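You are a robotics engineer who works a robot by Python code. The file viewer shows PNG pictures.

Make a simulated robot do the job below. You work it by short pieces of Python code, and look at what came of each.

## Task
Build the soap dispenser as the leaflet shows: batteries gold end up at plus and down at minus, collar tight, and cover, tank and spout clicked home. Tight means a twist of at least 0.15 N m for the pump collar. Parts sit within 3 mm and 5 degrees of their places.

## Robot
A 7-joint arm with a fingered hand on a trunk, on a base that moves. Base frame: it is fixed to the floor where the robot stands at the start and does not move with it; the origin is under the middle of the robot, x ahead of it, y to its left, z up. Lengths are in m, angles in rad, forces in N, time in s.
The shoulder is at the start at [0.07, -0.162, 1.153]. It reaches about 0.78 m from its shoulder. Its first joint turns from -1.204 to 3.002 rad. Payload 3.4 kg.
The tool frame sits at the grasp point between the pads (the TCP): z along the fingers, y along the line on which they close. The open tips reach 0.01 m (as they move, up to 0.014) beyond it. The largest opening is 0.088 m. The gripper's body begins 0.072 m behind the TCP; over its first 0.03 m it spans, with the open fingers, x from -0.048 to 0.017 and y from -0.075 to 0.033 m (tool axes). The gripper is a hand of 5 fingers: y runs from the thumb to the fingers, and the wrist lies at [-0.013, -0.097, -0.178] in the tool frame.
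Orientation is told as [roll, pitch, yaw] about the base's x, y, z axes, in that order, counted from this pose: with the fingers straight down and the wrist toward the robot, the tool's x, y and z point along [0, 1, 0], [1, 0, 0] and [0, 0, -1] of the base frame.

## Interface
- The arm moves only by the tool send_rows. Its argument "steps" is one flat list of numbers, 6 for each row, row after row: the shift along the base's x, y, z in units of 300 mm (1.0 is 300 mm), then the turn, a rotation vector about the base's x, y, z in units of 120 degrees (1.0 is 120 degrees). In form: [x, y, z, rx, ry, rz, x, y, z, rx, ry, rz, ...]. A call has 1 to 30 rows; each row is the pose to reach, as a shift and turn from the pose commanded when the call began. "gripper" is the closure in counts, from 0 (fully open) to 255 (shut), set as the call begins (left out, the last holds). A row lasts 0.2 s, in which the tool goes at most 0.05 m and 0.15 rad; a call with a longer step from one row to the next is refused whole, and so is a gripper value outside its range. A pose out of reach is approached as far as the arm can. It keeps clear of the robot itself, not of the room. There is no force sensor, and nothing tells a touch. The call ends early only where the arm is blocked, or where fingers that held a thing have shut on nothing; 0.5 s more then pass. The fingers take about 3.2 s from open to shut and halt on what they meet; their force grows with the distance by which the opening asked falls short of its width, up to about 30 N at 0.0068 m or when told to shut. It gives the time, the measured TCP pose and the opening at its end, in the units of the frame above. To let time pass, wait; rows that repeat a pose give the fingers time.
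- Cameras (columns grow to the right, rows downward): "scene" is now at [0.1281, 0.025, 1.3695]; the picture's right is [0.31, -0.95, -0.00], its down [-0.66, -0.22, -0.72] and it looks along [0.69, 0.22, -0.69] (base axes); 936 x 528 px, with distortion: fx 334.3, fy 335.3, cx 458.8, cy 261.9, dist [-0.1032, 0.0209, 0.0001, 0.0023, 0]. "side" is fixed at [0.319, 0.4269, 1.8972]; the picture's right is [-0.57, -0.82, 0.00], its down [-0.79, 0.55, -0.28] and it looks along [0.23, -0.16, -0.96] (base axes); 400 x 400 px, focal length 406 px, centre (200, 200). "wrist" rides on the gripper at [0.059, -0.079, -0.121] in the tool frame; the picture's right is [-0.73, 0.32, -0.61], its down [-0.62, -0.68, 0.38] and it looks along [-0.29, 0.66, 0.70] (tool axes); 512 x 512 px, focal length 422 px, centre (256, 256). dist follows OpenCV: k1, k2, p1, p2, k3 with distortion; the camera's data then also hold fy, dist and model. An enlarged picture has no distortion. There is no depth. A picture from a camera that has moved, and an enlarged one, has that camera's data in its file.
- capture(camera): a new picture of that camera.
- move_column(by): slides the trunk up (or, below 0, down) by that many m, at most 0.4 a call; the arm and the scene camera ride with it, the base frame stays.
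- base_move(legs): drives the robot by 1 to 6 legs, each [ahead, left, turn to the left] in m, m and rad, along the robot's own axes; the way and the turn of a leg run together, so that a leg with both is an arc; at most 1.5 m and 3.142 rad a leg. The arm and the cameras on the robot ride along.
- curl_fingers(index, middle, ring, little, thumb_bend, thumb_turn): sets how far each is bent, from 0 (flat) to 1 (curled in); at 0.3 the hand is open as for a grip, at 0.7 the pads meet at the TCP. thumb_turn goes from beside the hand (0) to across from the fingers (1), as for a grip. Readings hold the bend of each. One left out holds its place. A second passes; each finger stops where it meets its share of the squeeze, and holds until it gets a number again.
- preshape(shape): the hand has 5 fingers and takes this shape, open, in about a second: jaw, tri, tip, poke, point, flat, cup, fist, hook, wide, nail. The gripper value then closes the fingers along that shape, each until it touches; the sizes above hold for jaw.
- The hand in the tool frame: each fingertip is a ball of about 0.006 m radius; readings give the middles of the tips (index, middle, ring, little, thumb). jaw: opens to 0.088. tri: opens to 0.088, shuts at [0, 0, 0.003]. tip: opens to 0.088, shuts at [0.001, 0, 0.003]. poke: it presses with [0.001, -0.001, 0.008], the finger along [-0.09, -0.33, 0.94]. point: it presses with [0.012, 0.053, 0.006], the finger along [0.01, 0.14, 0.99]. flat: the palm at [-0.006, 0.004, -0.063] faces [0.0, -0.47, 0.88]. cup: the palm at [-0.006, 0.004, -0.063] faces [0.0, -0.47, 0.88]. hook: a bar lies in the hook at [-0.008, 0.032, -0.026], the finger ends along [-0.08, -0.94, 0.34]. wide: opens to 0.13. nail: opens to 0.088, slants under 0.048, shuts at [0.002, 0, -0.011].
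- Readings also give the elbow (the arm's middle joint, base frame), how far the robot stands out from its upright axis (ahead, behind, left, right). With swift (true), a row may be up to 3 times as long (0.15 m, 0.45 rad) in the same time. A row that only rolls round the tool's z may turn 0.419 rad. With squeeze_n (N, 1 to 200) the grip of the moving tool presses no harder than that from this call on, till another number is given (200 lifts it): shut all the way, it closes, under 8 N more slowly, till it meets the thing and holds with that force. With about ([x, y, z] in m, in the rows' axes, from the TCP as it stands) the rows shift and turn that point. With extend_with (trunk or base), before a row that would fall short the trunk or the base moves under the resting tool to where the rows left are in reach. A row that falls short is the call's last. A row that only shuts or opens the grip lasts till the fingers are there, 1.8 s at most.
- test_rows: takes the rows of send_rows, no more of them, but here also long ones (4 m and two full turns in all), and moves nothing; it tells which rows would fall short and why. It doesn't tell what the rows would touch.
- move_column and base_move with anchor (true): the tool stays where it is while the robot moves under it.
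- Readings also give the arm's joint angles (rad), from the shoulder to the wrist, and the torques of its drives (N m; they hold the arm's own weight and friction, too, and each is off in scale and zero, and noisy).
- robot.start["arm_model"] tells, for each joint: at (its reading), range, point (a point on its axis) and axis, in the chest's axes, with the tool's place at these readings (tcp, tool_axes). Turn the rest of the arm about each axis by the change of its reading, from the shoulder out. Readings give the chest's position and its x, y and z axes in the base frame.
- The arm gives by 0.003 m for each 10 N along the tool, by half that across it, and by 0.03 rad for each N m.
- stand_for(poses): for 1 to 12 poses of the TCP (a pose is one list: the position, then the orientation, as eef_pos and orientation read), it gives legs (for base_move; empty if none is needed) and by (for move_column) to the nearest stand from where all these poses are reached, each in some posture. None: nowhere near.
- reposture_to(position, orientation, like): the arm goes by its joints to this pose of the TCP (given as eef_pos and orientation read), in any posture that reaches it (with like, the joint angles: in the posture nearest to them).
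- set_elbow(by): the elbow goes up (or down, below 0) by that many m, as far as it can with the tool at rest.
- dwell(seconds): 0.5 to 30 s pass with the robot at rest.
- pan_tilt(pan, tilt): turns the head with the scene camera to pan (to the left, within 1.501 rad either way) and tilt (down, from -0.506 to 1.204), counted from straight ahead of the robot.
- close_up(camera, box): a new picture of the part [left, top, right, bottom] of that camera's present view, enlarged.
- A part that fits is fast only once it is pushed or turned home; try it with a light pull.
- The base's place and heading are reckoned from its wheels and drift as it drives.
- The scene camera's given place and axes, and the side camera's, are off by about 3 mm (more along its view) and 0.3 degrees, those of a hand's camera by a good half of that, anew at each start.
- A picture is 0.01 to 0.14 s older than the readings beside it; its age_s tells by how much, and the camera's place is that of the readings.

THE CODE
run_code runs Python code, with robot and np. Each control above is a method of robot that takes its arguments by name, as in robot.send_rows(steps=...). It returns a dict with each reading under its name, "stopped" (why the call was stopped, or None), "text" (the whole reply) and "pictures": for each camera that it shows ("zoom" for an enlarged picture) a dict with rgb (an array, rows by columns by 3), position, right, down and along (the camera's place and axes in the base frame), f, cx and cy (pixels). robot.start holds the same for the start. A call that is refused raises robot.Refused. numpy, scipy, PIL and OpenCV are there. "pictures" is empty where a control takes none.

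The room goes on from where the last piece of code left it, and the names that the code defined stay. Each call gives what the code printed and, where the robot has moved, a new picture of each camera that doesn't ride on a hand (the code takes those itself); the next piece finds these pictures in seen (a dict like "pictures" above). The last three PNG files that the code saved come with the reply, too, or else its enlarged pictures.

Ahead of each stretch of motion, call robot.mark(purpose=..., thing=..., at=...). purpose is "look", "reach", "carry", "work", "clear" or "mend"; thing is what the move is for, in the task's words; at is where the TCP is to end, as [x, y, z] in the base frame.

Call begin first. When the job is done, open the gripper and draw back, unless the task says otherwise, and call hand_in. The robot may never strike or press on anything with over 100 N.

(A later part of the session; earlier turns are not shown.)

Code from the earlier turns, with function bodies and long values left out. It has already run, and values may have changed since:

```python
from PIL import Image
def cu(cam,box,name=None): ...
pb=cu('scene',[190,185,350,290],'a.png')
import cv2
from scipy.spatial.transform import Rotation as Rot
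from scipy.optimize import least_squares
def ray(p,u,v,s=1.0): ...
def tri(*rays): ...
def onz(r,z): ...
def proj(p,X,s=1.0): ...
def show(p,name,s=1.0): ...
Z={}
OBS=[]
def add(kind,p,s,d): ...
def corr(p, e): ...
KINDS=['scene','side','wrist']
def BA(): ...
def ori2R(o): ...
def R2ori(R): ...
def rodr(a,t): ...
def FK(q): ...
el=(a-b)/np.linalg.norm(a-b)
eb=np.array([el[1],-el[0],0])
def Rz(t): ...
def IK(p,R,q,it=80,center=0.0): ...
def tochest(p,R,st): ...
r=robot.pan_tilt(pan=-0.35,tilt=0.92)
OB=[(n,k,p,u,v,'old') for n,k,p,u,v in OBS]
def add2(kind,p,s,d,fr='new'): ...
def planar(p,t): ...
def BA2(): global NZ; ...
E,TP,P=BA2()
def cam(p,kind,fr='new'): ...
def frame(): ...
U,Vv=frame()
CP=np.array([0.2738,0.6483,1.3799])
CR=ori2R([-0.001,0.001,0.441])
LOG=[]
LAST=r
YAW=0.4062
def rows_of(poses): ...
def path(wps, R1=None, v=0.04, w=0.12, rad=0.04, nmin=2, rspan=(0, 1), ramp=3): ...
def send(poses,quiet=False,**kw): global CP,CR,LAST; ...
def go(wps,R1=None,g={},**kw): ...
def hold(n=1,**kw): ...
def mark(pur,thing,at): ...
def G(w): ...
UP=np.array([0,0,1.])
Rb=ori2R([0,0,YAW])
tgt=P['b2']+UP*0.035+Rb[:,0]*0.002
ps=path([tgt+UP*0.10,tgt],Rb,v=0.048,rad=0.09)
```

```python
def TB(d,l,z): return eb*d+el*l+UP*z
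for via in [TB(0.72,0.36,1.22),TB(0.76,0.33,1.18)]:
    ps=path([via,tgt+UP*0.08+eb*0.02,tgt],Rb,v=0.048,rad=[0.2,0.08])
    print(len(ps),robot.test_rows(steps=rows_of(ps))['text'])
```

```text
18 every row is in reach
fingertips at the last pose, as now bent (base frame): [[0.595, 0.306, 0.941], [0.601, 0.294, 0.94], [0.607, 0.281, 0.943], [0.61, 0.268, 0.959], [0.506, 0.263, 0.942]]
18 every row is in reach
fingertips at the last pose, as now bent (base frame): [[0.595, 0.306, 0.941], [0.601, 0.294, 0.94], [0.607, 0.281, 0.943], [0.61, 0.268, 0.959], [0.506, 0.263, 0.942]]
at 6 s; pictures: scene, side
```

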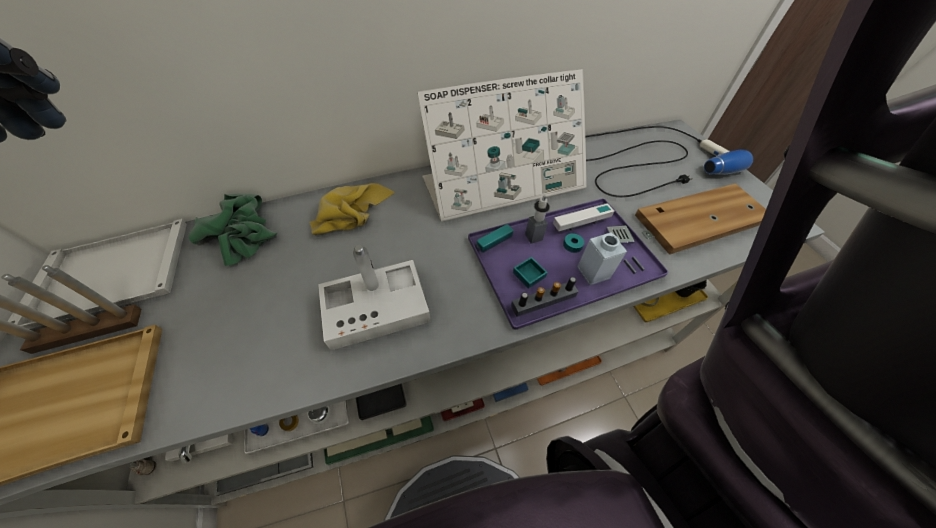

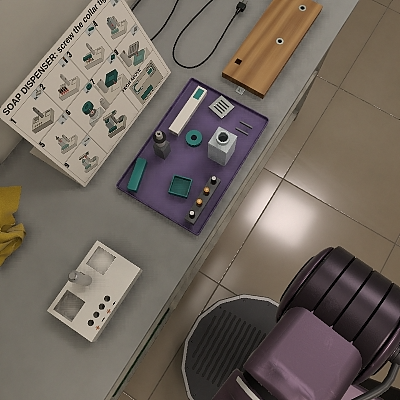

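```python
mark('reach','battery (gold end up)',P['b2']-UP*0.011)
r=robot.preshape(shape='tri');print(r['bend'],r['fingertips'])
ps=path([TB(0.72,0.36,1.22),tgt+UP*0.08+eb*0.02,tgt],Rb,v=0.048,rad=[0.2,0.08])
r=send(ps,gripper=G(0.034));print(r['text'])
def cap(c): return robot.capture(camera=c)['pictures'][c]
w=cap('wrist');show(w,'a.png',2)
Z['w1']=cu('wrist',[50,220,310,480]);show(Z['w1'],'b.png',2)
for n in ['b1','b2','b3','b4']: print(n,proj(cam(Z['w1'],'wrist'),P[n],2))
```

```text
[0.31, 0.3, 0.92, 0.93, 0.3, 0.97] [[0.0068, 0.0492, 0.0018], [-0.007, 0.05, 0.0024], [-0.0206, -0.0065, -0.0423], [-0.031, -0.0065, -0.0484], [0.0002, -0.0491, 0.0012]]
t 11.4 cmd [0.5515 0.2829 0.9434] err mm [ 0.6  0.8 -0.6] rot [0.001 0.    0.004] w 0.0344 tq [5.81, -1.76, 3.72, 1.39, -0.35, 0.16, 0.02]
time: 11.4
eef_pos: [0.5521, 0.2837, 0.9428]
orientation: [0.001, 0.0, 0.41]
gripper_width: 0.0344
shape: tri
bend: [0.54, 0.55, 0.95, 0.96, 0.54, 1.0]
fingertips: [[0.0064, 0.0239, 0.0024], [-0.0067, 0.0231, 0.0039], [-0.0214, -0.0061, -0.0464], [-0.0298, -0.0071, -0.0517], [-0.0004, -0.0226, 0.0017]]
joint angles: [1.698, 1.45, -2.267, 2.274, 0.489, -0.846, 1.33]
joint torques: [5.81, -1.76, 3.72, 1.39, -0.35, 0.16, 0.02]
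elbow: [0.3877, 0.015, 1.2387]
joints allow a turn about the tool's z of: [1.047, -0.349]
trunk travel left (down, up): [-0.739, 0.201]
robot x, y, heading: [0.073, 0.3796, 0.443]
stands out: [0.446, 0.261, 0.261, 0.536]
chest position: [0.073, 0.3785, 1.2514]
chest axes: [[0.9051, 0.4253, -0.0001], [-0.4253, 0.9051, 0.0023], [0.001, -0.002, 1.0]]
head pan, tilt: [-0.351, 0.92]
b1 [[284.6466 364.3366]]
b2 [[569.6137 562.384 ]]
b3 [[821.6877 736.6609]]
b4 [[1046.6266  891.368 ]]
at 11 s; pictures: scene, side, a.png, b.png
```

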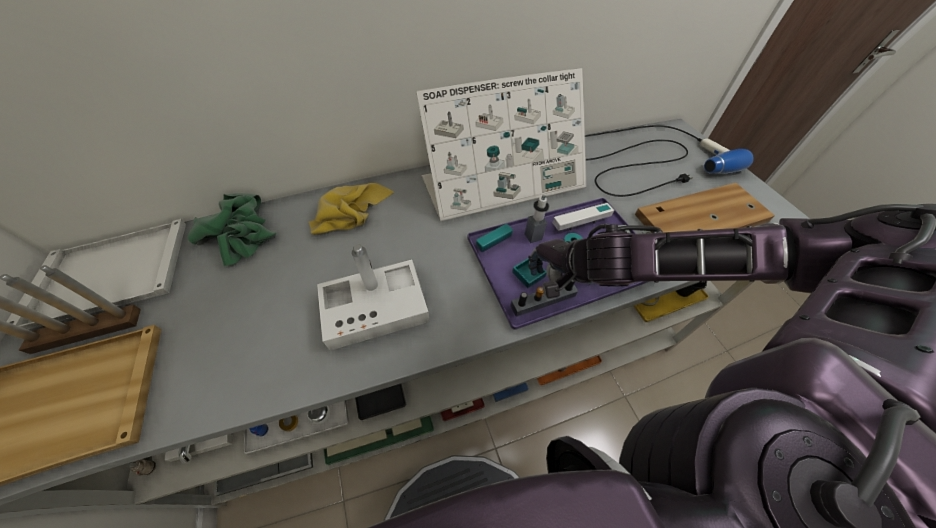

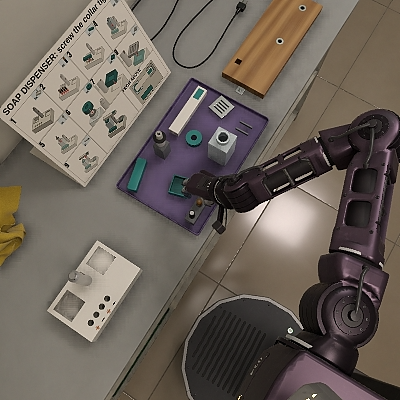

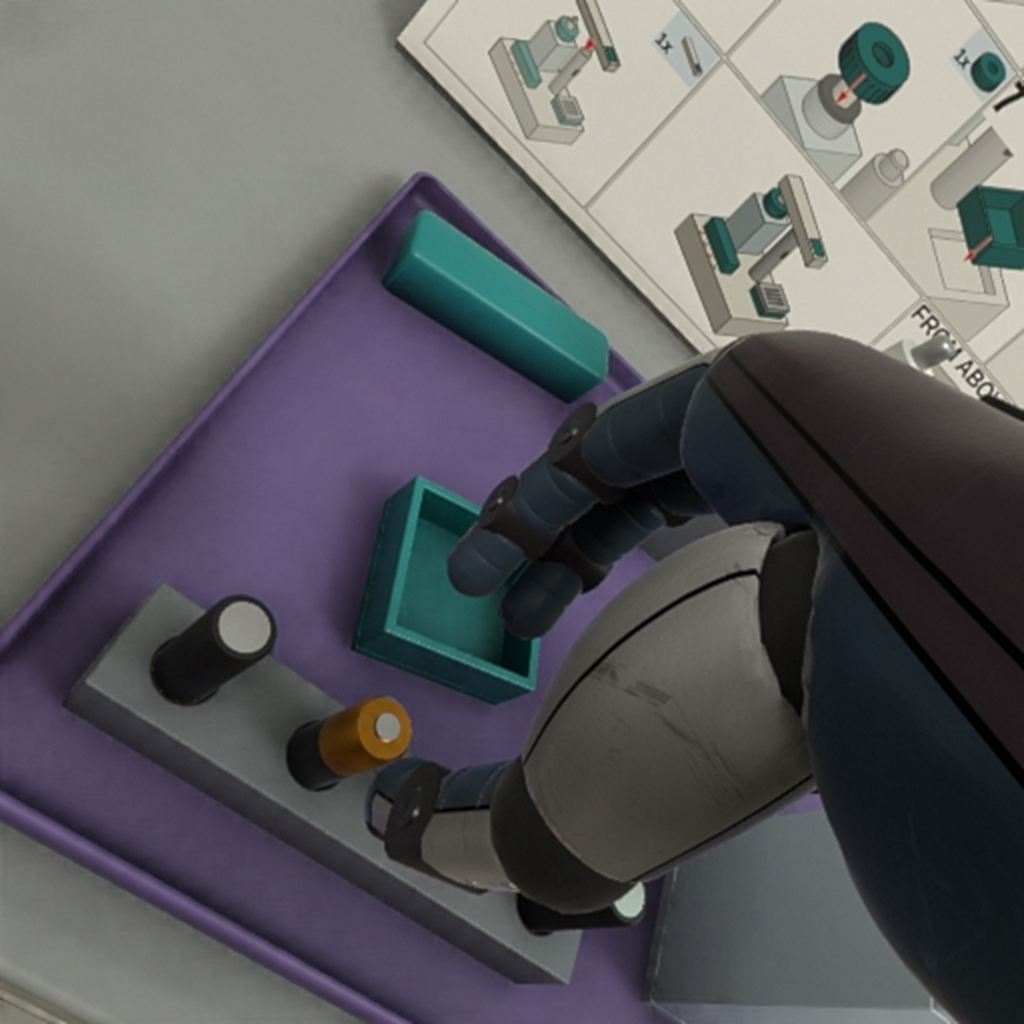

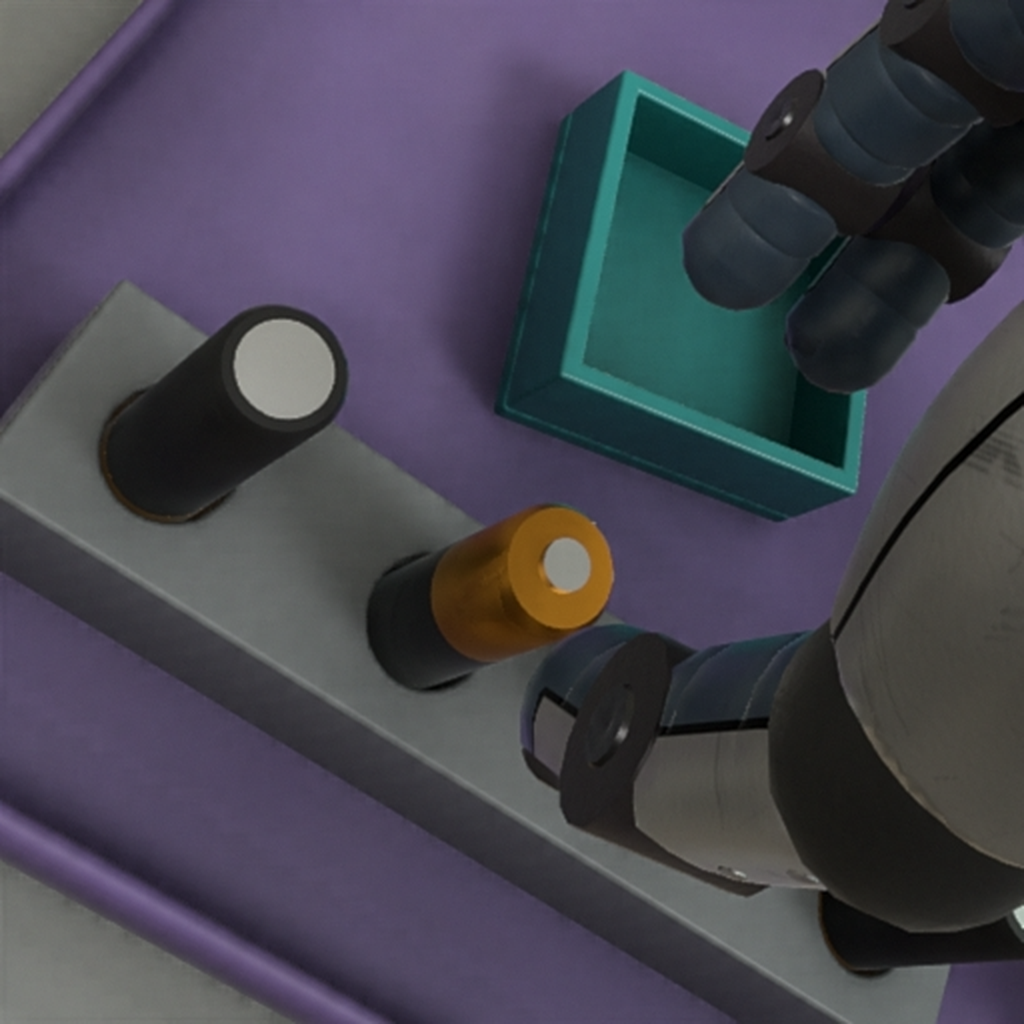

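```python
add2('wrist',Z['w1'],2,dict(b1=(284.5,369),b2=(567,565),rBL=(127,280),trBL=(625,70),trFL=(562,373),trFR=(857,491),triBL=(638,91),triFL=(584,363),triFR=(843,469)))
add2('wrist',w,2,dict(rFL=(84,680),rFR=(569,983)))
E,TP,P=BA2();print(E['wrist'],P['b2'])
c=cam(Z['w1'],'wrist');Rm=ori2R(LAST['orientation'])
print(proj(c,np.array(LAST['eef_pos'])+np.array(LAST['fingertips'])@Rm.T,2))
gp=P['b2'].copy();gp[2]=0.9030;gp-=np.array([0.0005,0.0006,-0.0005])
go([gp],v=0.02)
r=hold(4,gripper=255,squeeze_n=12);print(r['fingertips'],r['bend'])
Z['w2']=cu('wrist',[130,260,330,460]);show(Z['w2'],'a.png',2)
Z['s2']=cu('scene',[495,255,600,315],'b.png')
```

```text
rms 0.42165077225331626 max 2.7437471709289434
[ 0.0015  0.0002  0.0023 -0.      0.0001 -0.0014] [0.5527 0.2808 0.9066]
[[ 770.4636  232.7744]
 [ 853.4613  321.6818]
 [1313.9844  533.6225]
 [1449.58    595.0936]
 [ 643.5052  688.693 ]]
t 12.2 cmd [0.5522 0.2802 0.9035] err mm [-0.6  1.6 -0.1] rot [0.    0.002 0.004] w 0.0344 tq [6.09, 1.5, 3.37, 1.67, -0.42, 0.12, 0.0]
t 14.9 cmd [0.5522 0.2802 0.9035] err mm [ 1.   0.8 -0.5] rot [0.001 0.    0.004] w 0.006 tq [5.46, 1.14, 3.61, 1.38, -0.35, 0.08, 0.0]
[[0.0069, 0.006, 0.0036], [-0.0083, 0.01, 0.0029], [-0.0214, -0.0047, -0.0542], [-0.0312, -0.0057, -0.0584], [0.0, -0.0098, 0.0021]] [0.7, 0.67, 1.0, 1.0, 0.66, 1.0]
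at 15 s; pictures: scene, side, a.png, b.png
```

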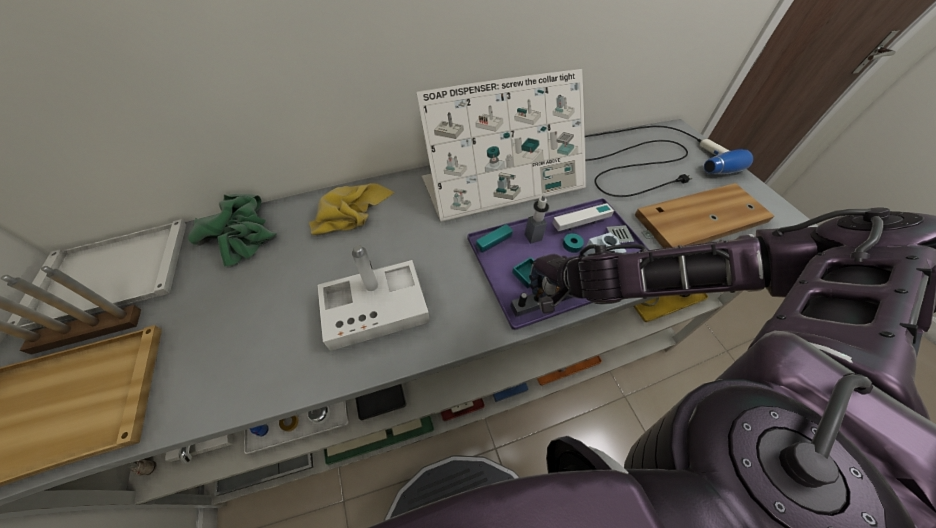

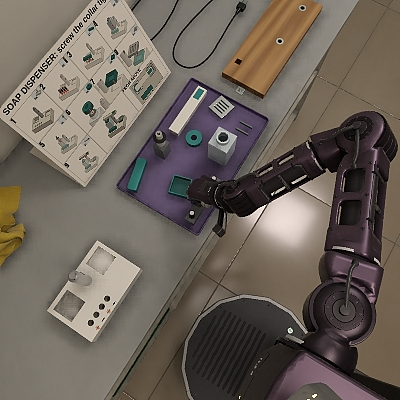

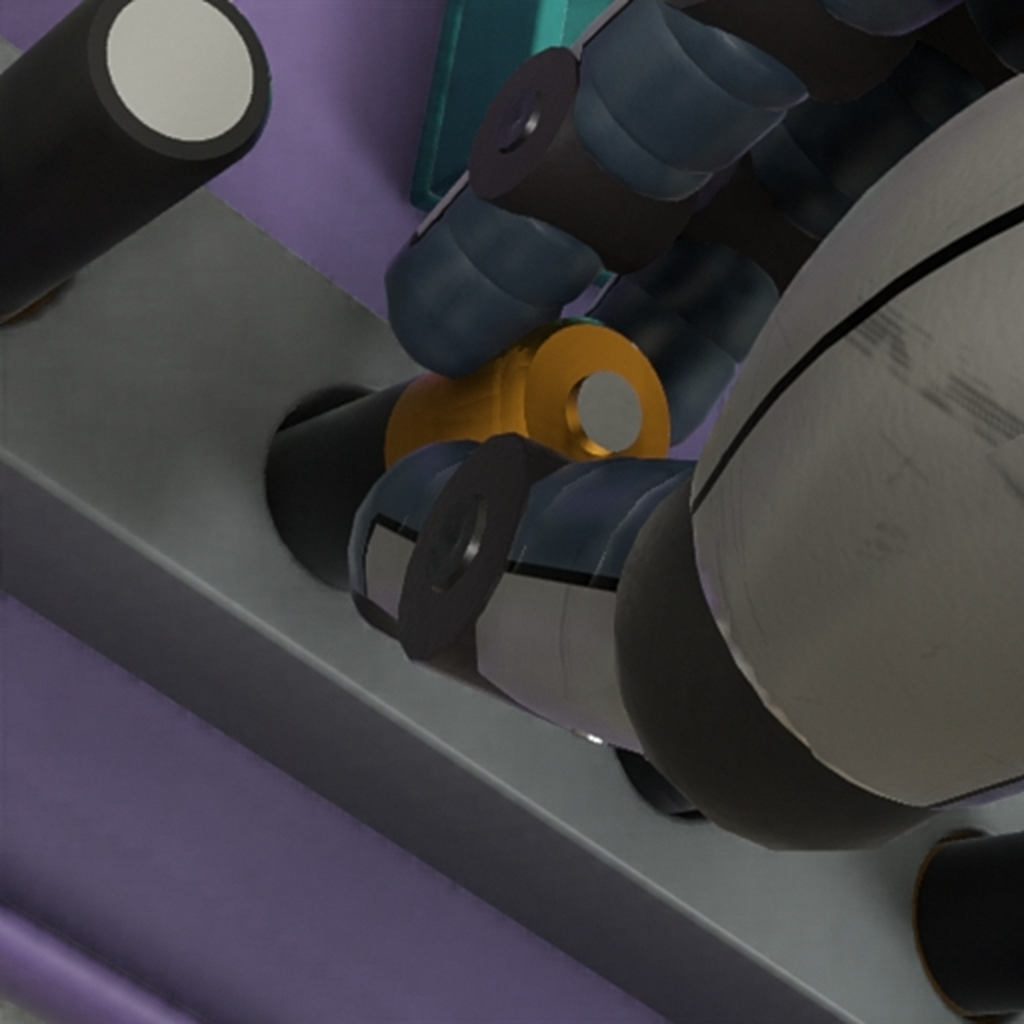

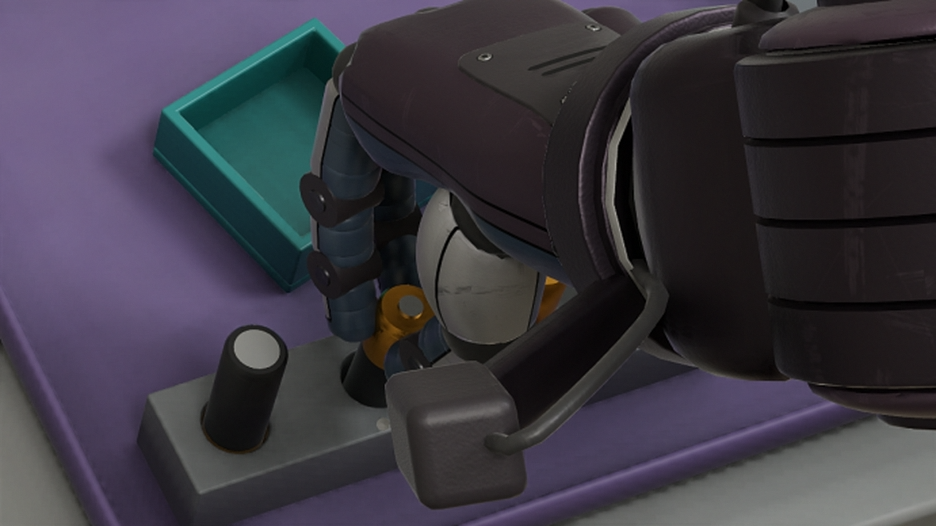

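```python
X,e=tri(ray(cam(Z['w2'],'wrist'),609,411,2),ray(cam(Z['s2'],'scene'),411,306));print(X,e)
X1,e=tri(ray(cam(Z['w2'],'wrist'),180,69,2),ray(cam(Z['s2'],'scene'),257,350));print(X1,e,X-X1,P['b2']-P['b1'])
mark('carry','battery (gold end up)',P['h1']+UP*0.014)
r=go([CP+UP*0.04],v=0.012);print(r['fingertips'])
Z['w3']=cu('wrist',[130,260,330,460]);show(Z['w3'],'a.png',2)
Z['s3']=cu('scene',[495,250,600,310],'b.png')
```

```text
[0.5503 0.2793 0.9104] 9.544893463994469e-05
[0.5368 0.3136 0.9091] 0.0001743197146034742 [ 0.0135 -0.0344  0.0013] [ 0.0148 -0.0329 -0.    ]
t 16.5 cmd [0.5522 0.2802 0.9435] err mm [ 2.  -0.5  0.8] rot [0.001 0.    0.004] w 0.0063 tq [5.66, 0.69, 3.95, 1.41, -0.32, 0.1, -0.03]
[[0.0069, 0.006, 0.0036], [-0.0083, 0.01, 0.0029], [-0.0215, -0.0046, -0.0549], [-0.0312, -0.0054, -0.0593], [0.0, -0.0098, 0.0021]]
at 16 s; pictures: scene, side, a.png, b.png
```

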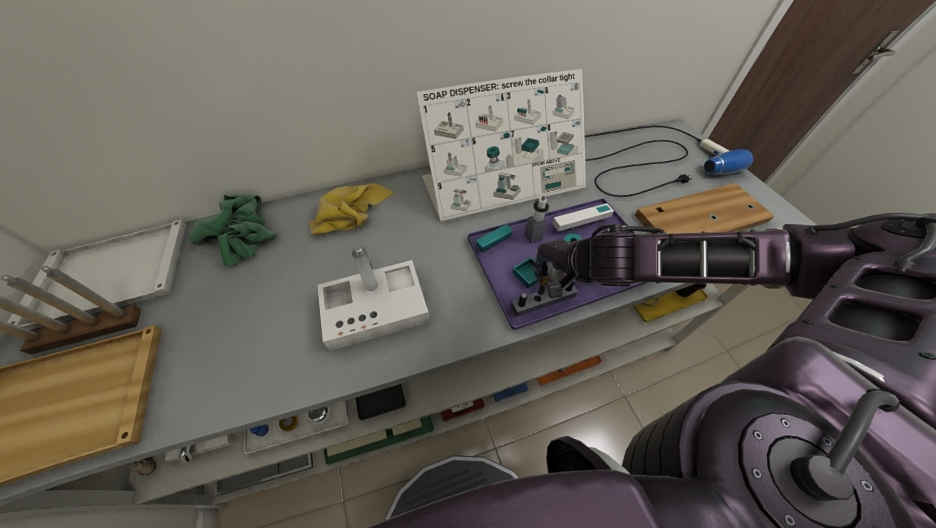

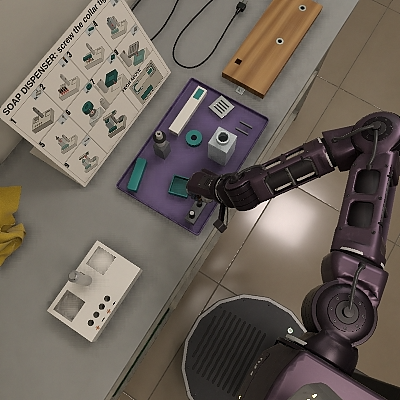

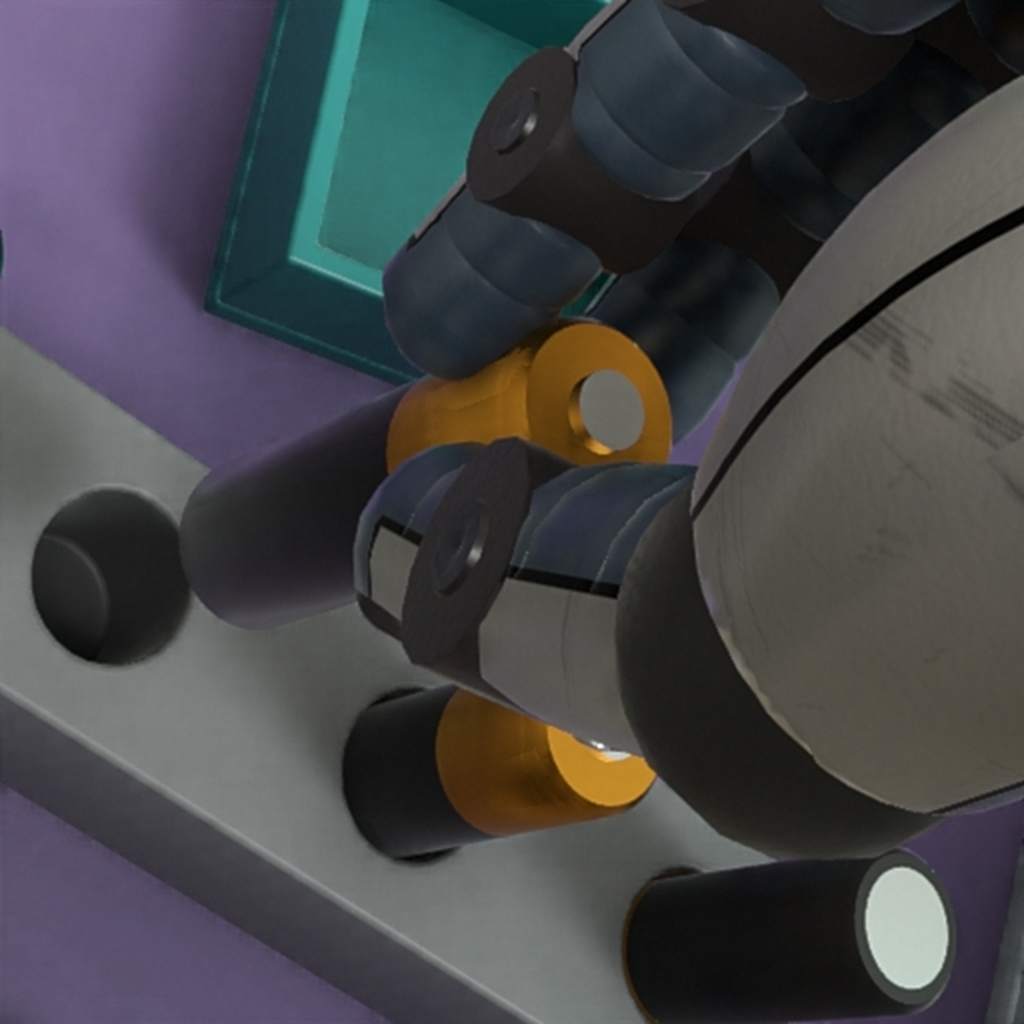

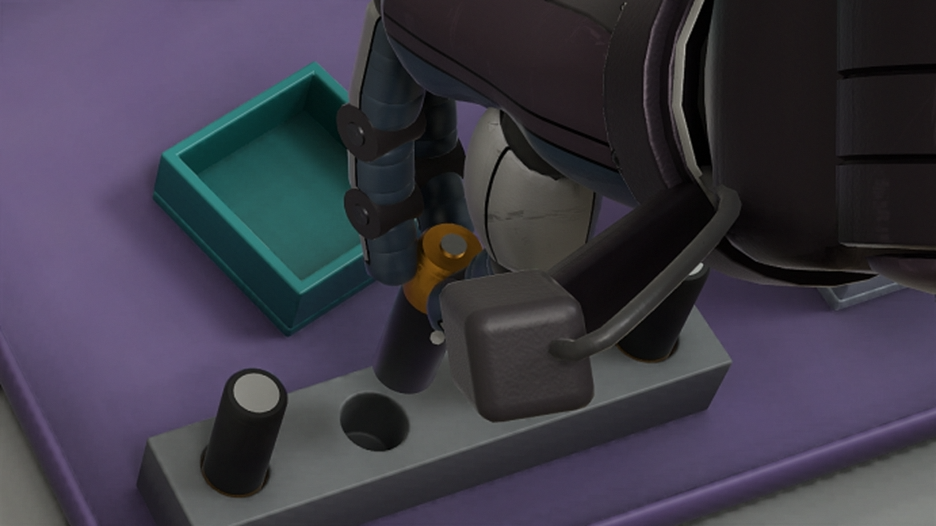

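```python
def camintool(p,r):
    R=ori2R(r['orientation']);return R.T@(p['position']-np.array(r['eef_pos'])),R.T@np.stack([p['right'],p['down'],p['along']],1)
for p_,r_ in [(robot.start['pictures']['wrist'],robot.start),(Z['w1'],LOG[0][2]),(Z['w2'],LOG[2][2]),(Z['w3'],LOG[3][2])]:
    a,b=camintool(p_,r_);print(a,b.T.ravel(),p_['position'])
from scipy.ndimage import map_coordinates, gaussian_filter
def basis(a):
    a=a/np.linalg.norm(a);e1=np.cross(a,[0,1,0] if abs(a[1])<.9 else [1,0,0]);e1/=np.linalg.norm(e1);return a,e1,np.cross(a,e1)
def circ(c,a,r,n=36,near=None,far=False,span=1.45):
    a,e1,e2=basis(np.array(a,float));t=np.linspace(0,2*np.pi,n)
    if near is not None:
        d=near-c;t0=np.arctan2(d@e2,d@e1)+(np.pi if far else 0);t=t0+np.linspace(-span,span,n//2+2)
    return c+r*(np.outer(np.cos(t),e1)+np.outer(np.sin(t),e2))
def seg(a,b,n=14,m=0.06): return np.array(a)+np.outer(np.linspace(m,1-m,n),np.array(b)-np.array(a))
def sil(c0,c1,r,o,n=12):
    a=(c1-c0)/np.linalg.norm(c1-c0);d=o-c0;d=d-a*(d@a);D=np.linalg.norm(d);d/=D;s=np.cross(a,d);ca=r/D;sa=np.sqrt(1-ca*ca)
    return [seg(c0+r*(ca*d+k*sa*s),c1+r*(ca*d+k*sa*s),n) for k in (1,-1)]
def edgefit(x0,model,Ws=(8,4,2.5,2),prior=None,thr=2.5,masks=None,verbose=True):
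    # model(x)-> list of (cam dict with rgb, [curves])
    x=np.array(x0,float);ims={}
    for W in Ws:
        data=[]
        for i,(c,cs) in enumerate(model(x)):
            if i not in ims: ims[i]=gaussian_filter(np.sqrt(c['rgb'].astype(float)*128),(0.7,0.7,0))
            uv=[proj(c,k) for k in cs];t=np.vstack([np.gradient(k,axis=0) for k in uv]);uv=np.vstack(uv)
            n=np.stack([-t[:,1],t[:,0]],1);n/=np.linalg.norm(n,axis=1)[:,None]+1e-12
            s=np.arange(-W-.5,W+.51,.25);prof=0
            for o in (-1,0,1):
                q=uv[:,None]+n[:,None]*s[None,:,None]+o*np.stack([n[:,1],-n[:,0]],1)[:,None]
                prof=prof+np.stack([map_coordinates(ims[i][...,ch],[q[...,1]-.5,q[...,0]-.5],order=1,mode='nearest') for ch in range(3)],-1)/3
            g=np.linalg.norm(gaussian_filter(prof,(0,2,0),order=(0,1,0),mode='nearest'),axis=2)*4
            pk=np.zeros_like(g,bool);pk[:,1:-1]=(g[:,1:-1]>=g[:,:-2])&(g[:,1:-1]>=g[:,2:]);pk[:,:3]=False;pk[:,-3:]=False
            sc=g*pk*np.exp(-.5*(s/W)**2);j=sc.argmax(1);ar=np.arange(len(j));H,Wd=c['rgb'].shape[:2]
            ok=(sc[ar,j]>thr)&(uv[:,0]>3)&(uv[:,0]<Wd-3)&(uv[:,1]>3)&(uv[:,1]<H-3)
            if masks and masks[i] is not None: ok&=~masks[i][np.clip(uv[:,1].astype(int),0,H-1),np.clip(uv[:,0].astype(int),0,Wd-1)]
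            data.append((uv+n*s[j][:,None],n,ok))
        def f(x):
            r=[(((proj(c,np.vstack(cs))-e)*n).sum(1))[ok] for (c,cs),(e,n,ok) in zip(model(x),data)]
            r=np.concatenate(r);k=max(0.5,W/5);r=np.sign(r)*k*np.sqrt(np.log1p((r/k)**2))
            return np.concatenate([r,prior(x)]) if prior else r
        s_=least_squares(f,x,x_scale=0.001,max_nfev=30);x=s_.x
    global EF;EF=(model(x),data)
    if verbose: print('edgefit n',[int(d[2].sum()) for d in data],'med',np.median(np.abs(s_.fun)).round(2),'sd',(np.sqrt(np.diag(np.linalg.pinv(s_.jac.T@s_.jac)))*1000).round(2))
    return x
def overlay(c,cs,name,s=2,data=None,col=(0,255,0),extra=None):
    im=cv2.resize(c['rgb'],None,fx=s,fy=s,interpolation=cv2.INTER_CUBIC).copy()
    for cc,kk in ((col,cs),((255,255,0),extra or [])):
        for k in kk: cv2.polylines(im,[np.round((proj(c,k,s)-.5)*16).astype(np.int32)],False,cc,1,cv2.LINE_AA,4)
    if data is not None:
        for e in data[0][data[2]]: cv2.circle(im,(int(e[0]*s),int(e[1]*s)),1,(255,0,0),-1)
    Image.fromarray(im).save(name)
def showfit(names=('a.png','b.png','c.png'),extra=None):
    for (c,cs),d,n in zip(EF[0],EF[1],names): overlay(c,cs,n,2 if c['rgb'].shape[1]<600 else 1.5,d,extra=extra)
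def pmask(p,polys,s=1):
    m=np.zeros(p['rgb'].shape[:2],np.uint8)
    for po in polys: cv2.fillPoly(m,[np.round(np.array(po)/s).astype(np.int32)],1)
    return m>0
# battery dimensions from the free-standing view
c1=cam(Z['w1'],'wrist');c2=cam(Z['tray2'],'scene');c3=cam(Z['bat_sc'],'scene','old')
def batcurves(top,a,o,r=0.007,hn=0.0015,hg=0.0185,rn=0.00275,L=None):
    sh=top-a*hn
    cs=[circ(top,a,rn,20),circ(sh-a*0.0007,a,r,near=o,far=True),circ(top-a*hg,a,r,near=o,span=1.3)]+sil(sh-a*.002,top-a*(L-0.002 if L else 0.024),r,o)
    if L: cs.append(circ(top-a*(L-0.001),a,r,near=o))
    return cs
x=edgefit([*P['b2']+[0,0,.001],0.007,0.0015,0.0185,0.00275],lambda x:[(c,batcurves(x[:3],UP,c['position'],*x[3:])) for c in (c1,c2,c3)],Ws=(5,3,2));print(x);showfit()
```

```text
[ 0.0598 -0.0798 -0.121 ] [-0.7253  0.3234 -0.6075 -0.624  -0.6817  0.3821 -0.2907  0.6562  0.6963] [0.2164 0.2139 1.4006]
[ 0.0587 -0.0787 -0.1189] [-0.7271  0.3216 -0.6066 -0.6222 -0.6819  0.3845 -0.2901  0.657   0.6959] [0.4566 0.3061 1.0618]
[ 0.06   -0.0803 -0.1222] [-0.7265  0.3233 -0.6062 -0.6233 -0.6814  0.3837 -0.2891  0.6567  0.6966] [0.4557 0.3039 1.0253]
[ 0.0602 -0.0795 -0.1192] [-0.7254  0.324  -0.6073 -0.6248 -0.6803  0.3833 -0.2891  0.6574  0.6959] [0.4573 0.3031 1.0636]
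edgefit n [84, 84, 84] med 0.24 sd [0.06 0.03 0.1  0.03 0.14 0.12 0.04]
[0.5527 0.2807 0.9067 0.007  0.0016 0.0177 0.0028]
at 16 s; pictures: a.png, b.png, c.png
```

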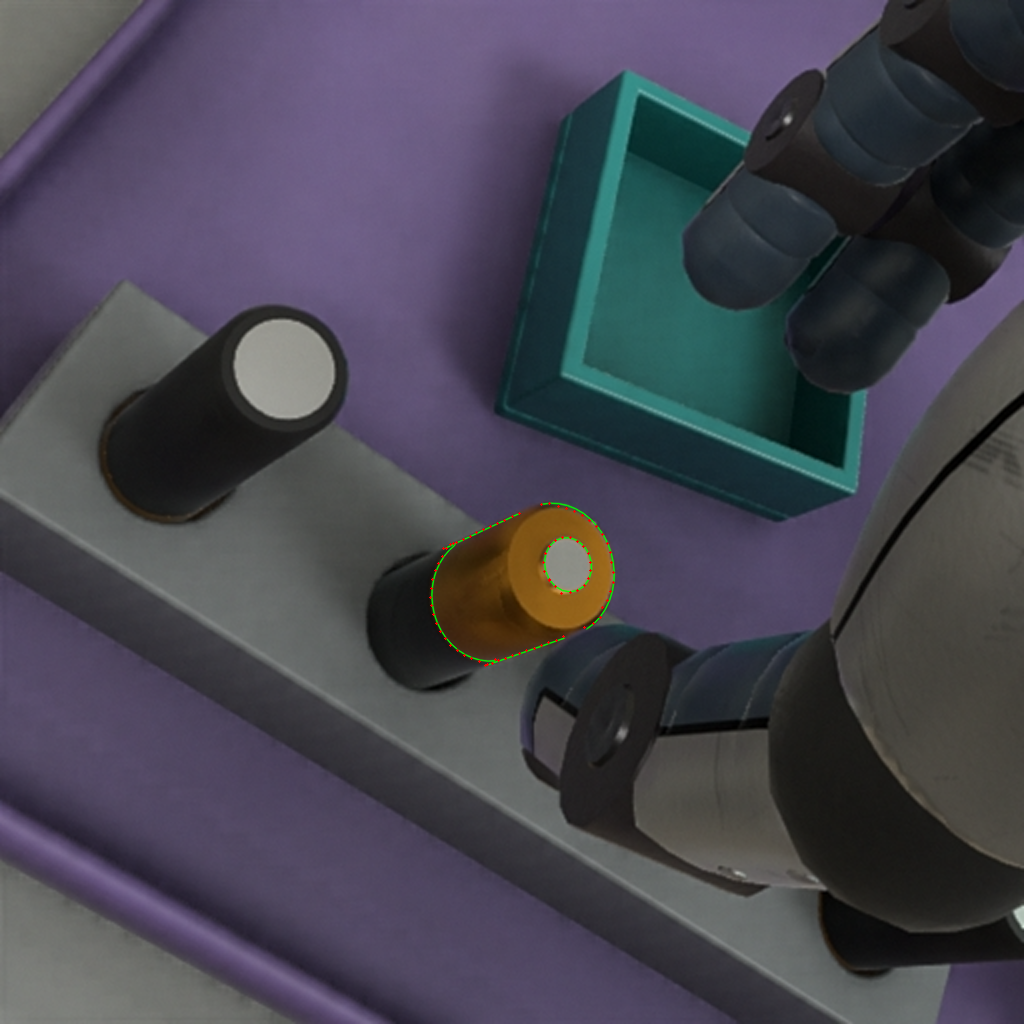

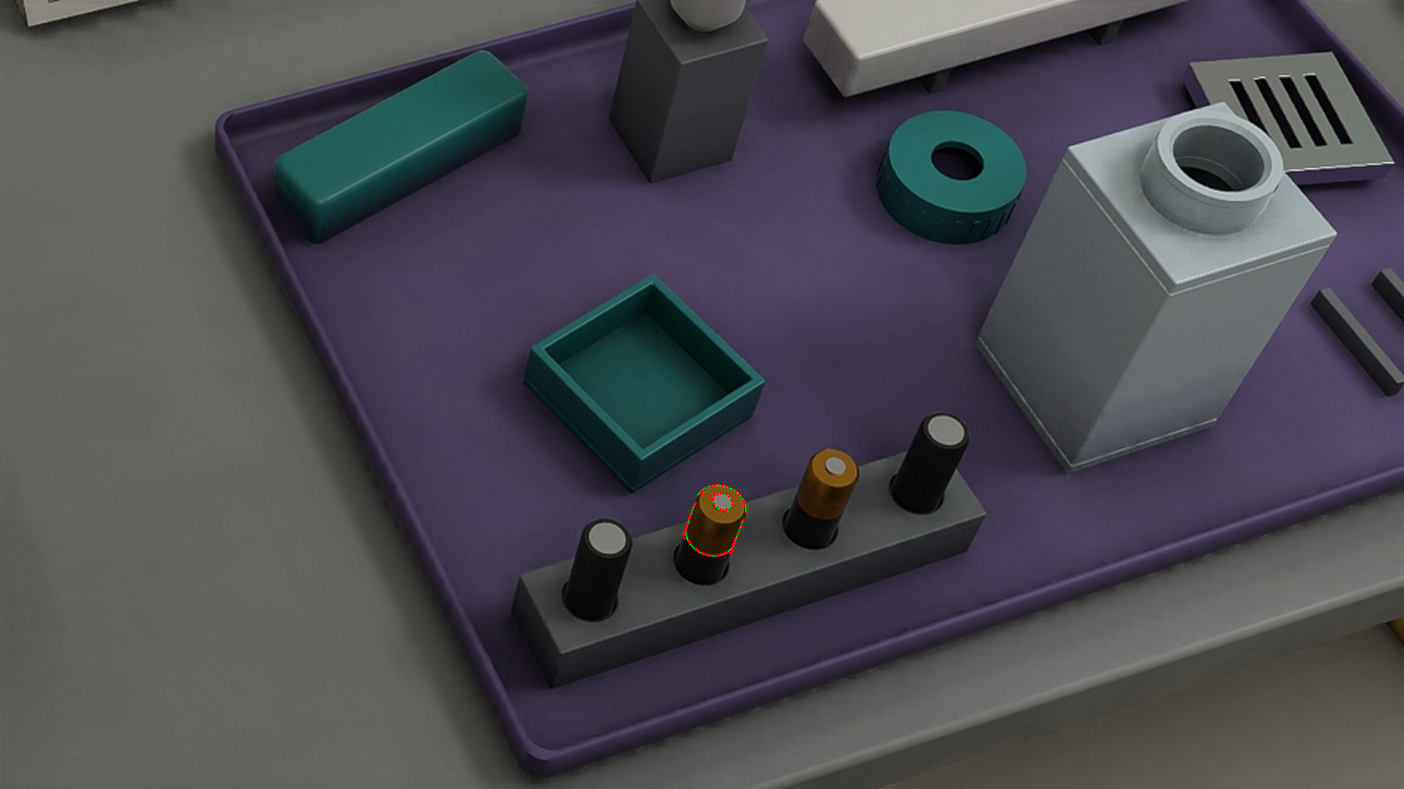

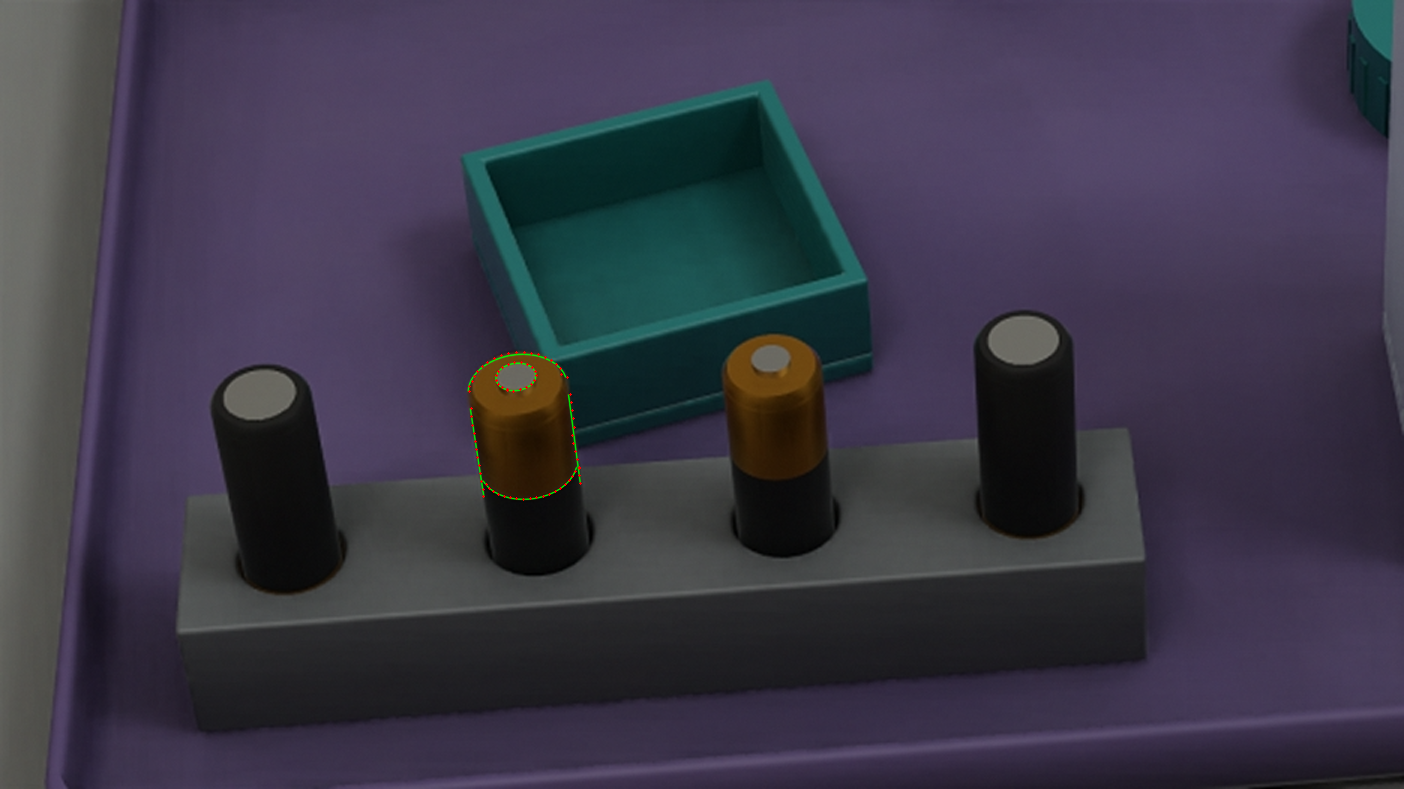

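```python
import inspect
def BA2():
    from collections import Counter
    pid=lambda o:(o[1],tuple(np.round(o[2]['position'],4)),tuple(np.round(o[2]['along'],4)))
    cnt=Counter(n for n,_ in {(o[0],pid(o)) for o in OB})
    names=sorted(n for n in cnt if cnt[n]>1);ob=[o for o in OB if o[0] in names]
    pids=sorted({pid(o) for o in ob});NP=len(pids)
    X0=np.array([tri(*[ray(o[2],o[3],o[4]) for o in ob if o[0]==n])[0] for n in names])
    sig=np.array([[.002,.002,.004,.003,.003,.003]]*2+[[.0012,.0012,.002,.002,.002,.002]])
    ps=np.array([[.0008]*3+[.001]*3 for p in pids])
    G=[]
    for j,pi in enumerate(pids):
        oo=[o for o in ob if pid(o)==pi];p=dict(oo[0][2]);p.update(f=1,fy=1,cx=0,cy=0,dist=None)
        G.append((p,KINDS.index(pi[0]),oo[0][5],[names.index(o[0]) for o in oo],np.array([[(o[3]-o[2]['cx'])/o[2]['f'],(o[4]-o[2]['cy'])/o[2]['f']] for o in oo]),np.array([[o[2]['f']] for o in oo])))
    n0=21+6*NP
    lev=[['FL','FR','BR','BL','tFL','tFR','tBL','tBR','dFL','dFR','dBL','dBR','h1','h2','h3','h4'],['rFL','rFR','rBL','rBR'],['b1','b2','b3','b4'],['trBL','trBR','trFL','trFR','triBL','triBR','triFL','triFR'],['kBL','kBR','kFL','kFR'],['gBL','gBR','gFL','gFR'],['wBL','wBR','wFL','wFR']]
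    lev=[[names.index(n) for n in l] for l in lev]
    def f(x):
        E=x[:18].reshape(3,6);t=x[18:21];N=x[21:n0].reshape(-1,6);X=x[n0:].reshape(-1,3)
        r=[(E/sig).ravel(),t/0.02,(N/ps).ravel()]
        for j,(p,k,fr,idx,uv,ff) in enumerate(G):
            q=corr(p,E[k]+N[j])
            if fr=='old':q=planar(q,t)
            r.append(((proj(q,X[idx])-uv)*ff/0.6).ravel())
        for l in lev:r.append((X[l,2]-X[l,2].mean())/0.00005)
        return np.concatenate(r)
    s=least_squares(f,np.concatenate([np.zeros(n0),X0.ravel()]),x_scale=0.001)
    print('rms',np.sqrt(np.mean(s.fun[n0:]**2))*0.6,'max',np.abs(s.fun[n0:]).max()*.6)
    global NZ;NZ=dict(zip(pids,s.x[21:n0].reshape(-1,6)))
    return dict(zip(KINDS,s.x[:18].reshape(3,6))),s.x[18:21],dict(zip(names,s.x[n0:].reshape(-1,3)))
E,TP,P=BA2();print(E,TP,P['b2'],P['rFL'],P['h1'],np.linalg.norm(P['b1']-P['b4']),np.linalg.norm(P['FL']-P['FR']))
def quad(ps,n=20): return [seg(ps[i],ps[(i+1)%4],n) for i in range(4)]
def Q(pre,n=20): return quad([P[pre+k] for k in ('FL','FR','BR','BL')],n)
def locate(p,kind,curves,Ws=(10,5,3,2),mask=None,sp=0.001,sr=0.0012):
    c0=corr(p,E[kind]);sg=np.array([sp]*3+[sr]*3)
    x=edgefit(np.zeros(6),lambda x:[(corr(c0,x),curves)],Ws=Ws,prior=lambda x:1.0*x/sg,masks=[mask]);print(' loc',kind,(x*1000).round(1))
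    return corr(c0,x)
def rackcurves(left): return Q('r',40)+Q('tri',12)+[circ(P[b],UP,0.00525,20) for b in left if b in('b1','b4')]
cw=locate(Z['w3'],'wrist',rackcurves(['b4']));cs=locate(Z['s3'],'scene',rackcurves(['b1']))
THUMB=[[(345,560),(360,490),(400,450),(500,428),(580,455),(700,455),(1024,100),(1024,830),(800,870),(400,680)],[(378,280),(460,170),(700,100),(700,300),(560,322),(470,385),(400,365)]]
def axis(a,b): v=np.array([a,b,1.]);return v/np.linalg.norm(v)
t0,e=tri(ray(cw,612,410,2),ray(cs,453,246));print(t0,e)
mk=[pmask(cw,THUMB,2),pmask(cs,[[(425,300),(480,250),(600,280),(600,430),(440,400)],[(360,200),(420,200),(420,290),(360,290)]])]
x=edgefit([*t0,-0.03*.05,-0.02*.05,0.0505],lambda x:[(c,batcurves(x[:3],axis(*x[3:5]/.05),c['position'],hn=.0016,hg=.0177,L=x[5])) for c in (cw,cs)],masks=mk,thr=1.5);print(x,x[3:5]/.05)
showfit(extra=rackcurves(['b1','b4']))
```

```text
rms 0.41596209998070494 max 2.729696874239053
{'scene': array([-0.0027,  0.0013, -0.0015, -0.0016,  0.0014,  0.0024]), 'side': array([-0.0005,  0.0015, -0.0021, -0.0015,  0.    , -0.0017]), 'wrist': array([ 0.0013,  0.0002,  0.0022, -0.0001, -0.0001, -0.0014])} [0.0024 0.0078 0.0103] [0.5524 0.2808 0.9069] [0.5187 0.3224 0.8742] [0.4538 0.6607 0.8902] 0.1081801703557444 0.2023559835948673
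edgefit n [68] med 0.43 sd [0.26 0.29 0.33 1.12 1.11 1.  ]
 loc wrist [ 0.3  0.9  1.1 -0.2  0.4  0.4]
edgefit n [180] med 0.25 sd [0.53 0.59 0.46 0.83 0.82 0.66]
 loc scene [ 0.3  0.3  2.5 -0.4  0.   0.1]
[0.5517 0.2779 0.9489] 0.0002540095085276434
edgefit n [68, 70] med 0.24 sd [0.33 0.1  0.39 0.31 0.12 0.39]
[ 0.5528  0.2775  0.9478 -0.0005 -0.0009  0.0509] [-0.0092 -0.0175]
at 16 s; pictures: a.png, b.png
```

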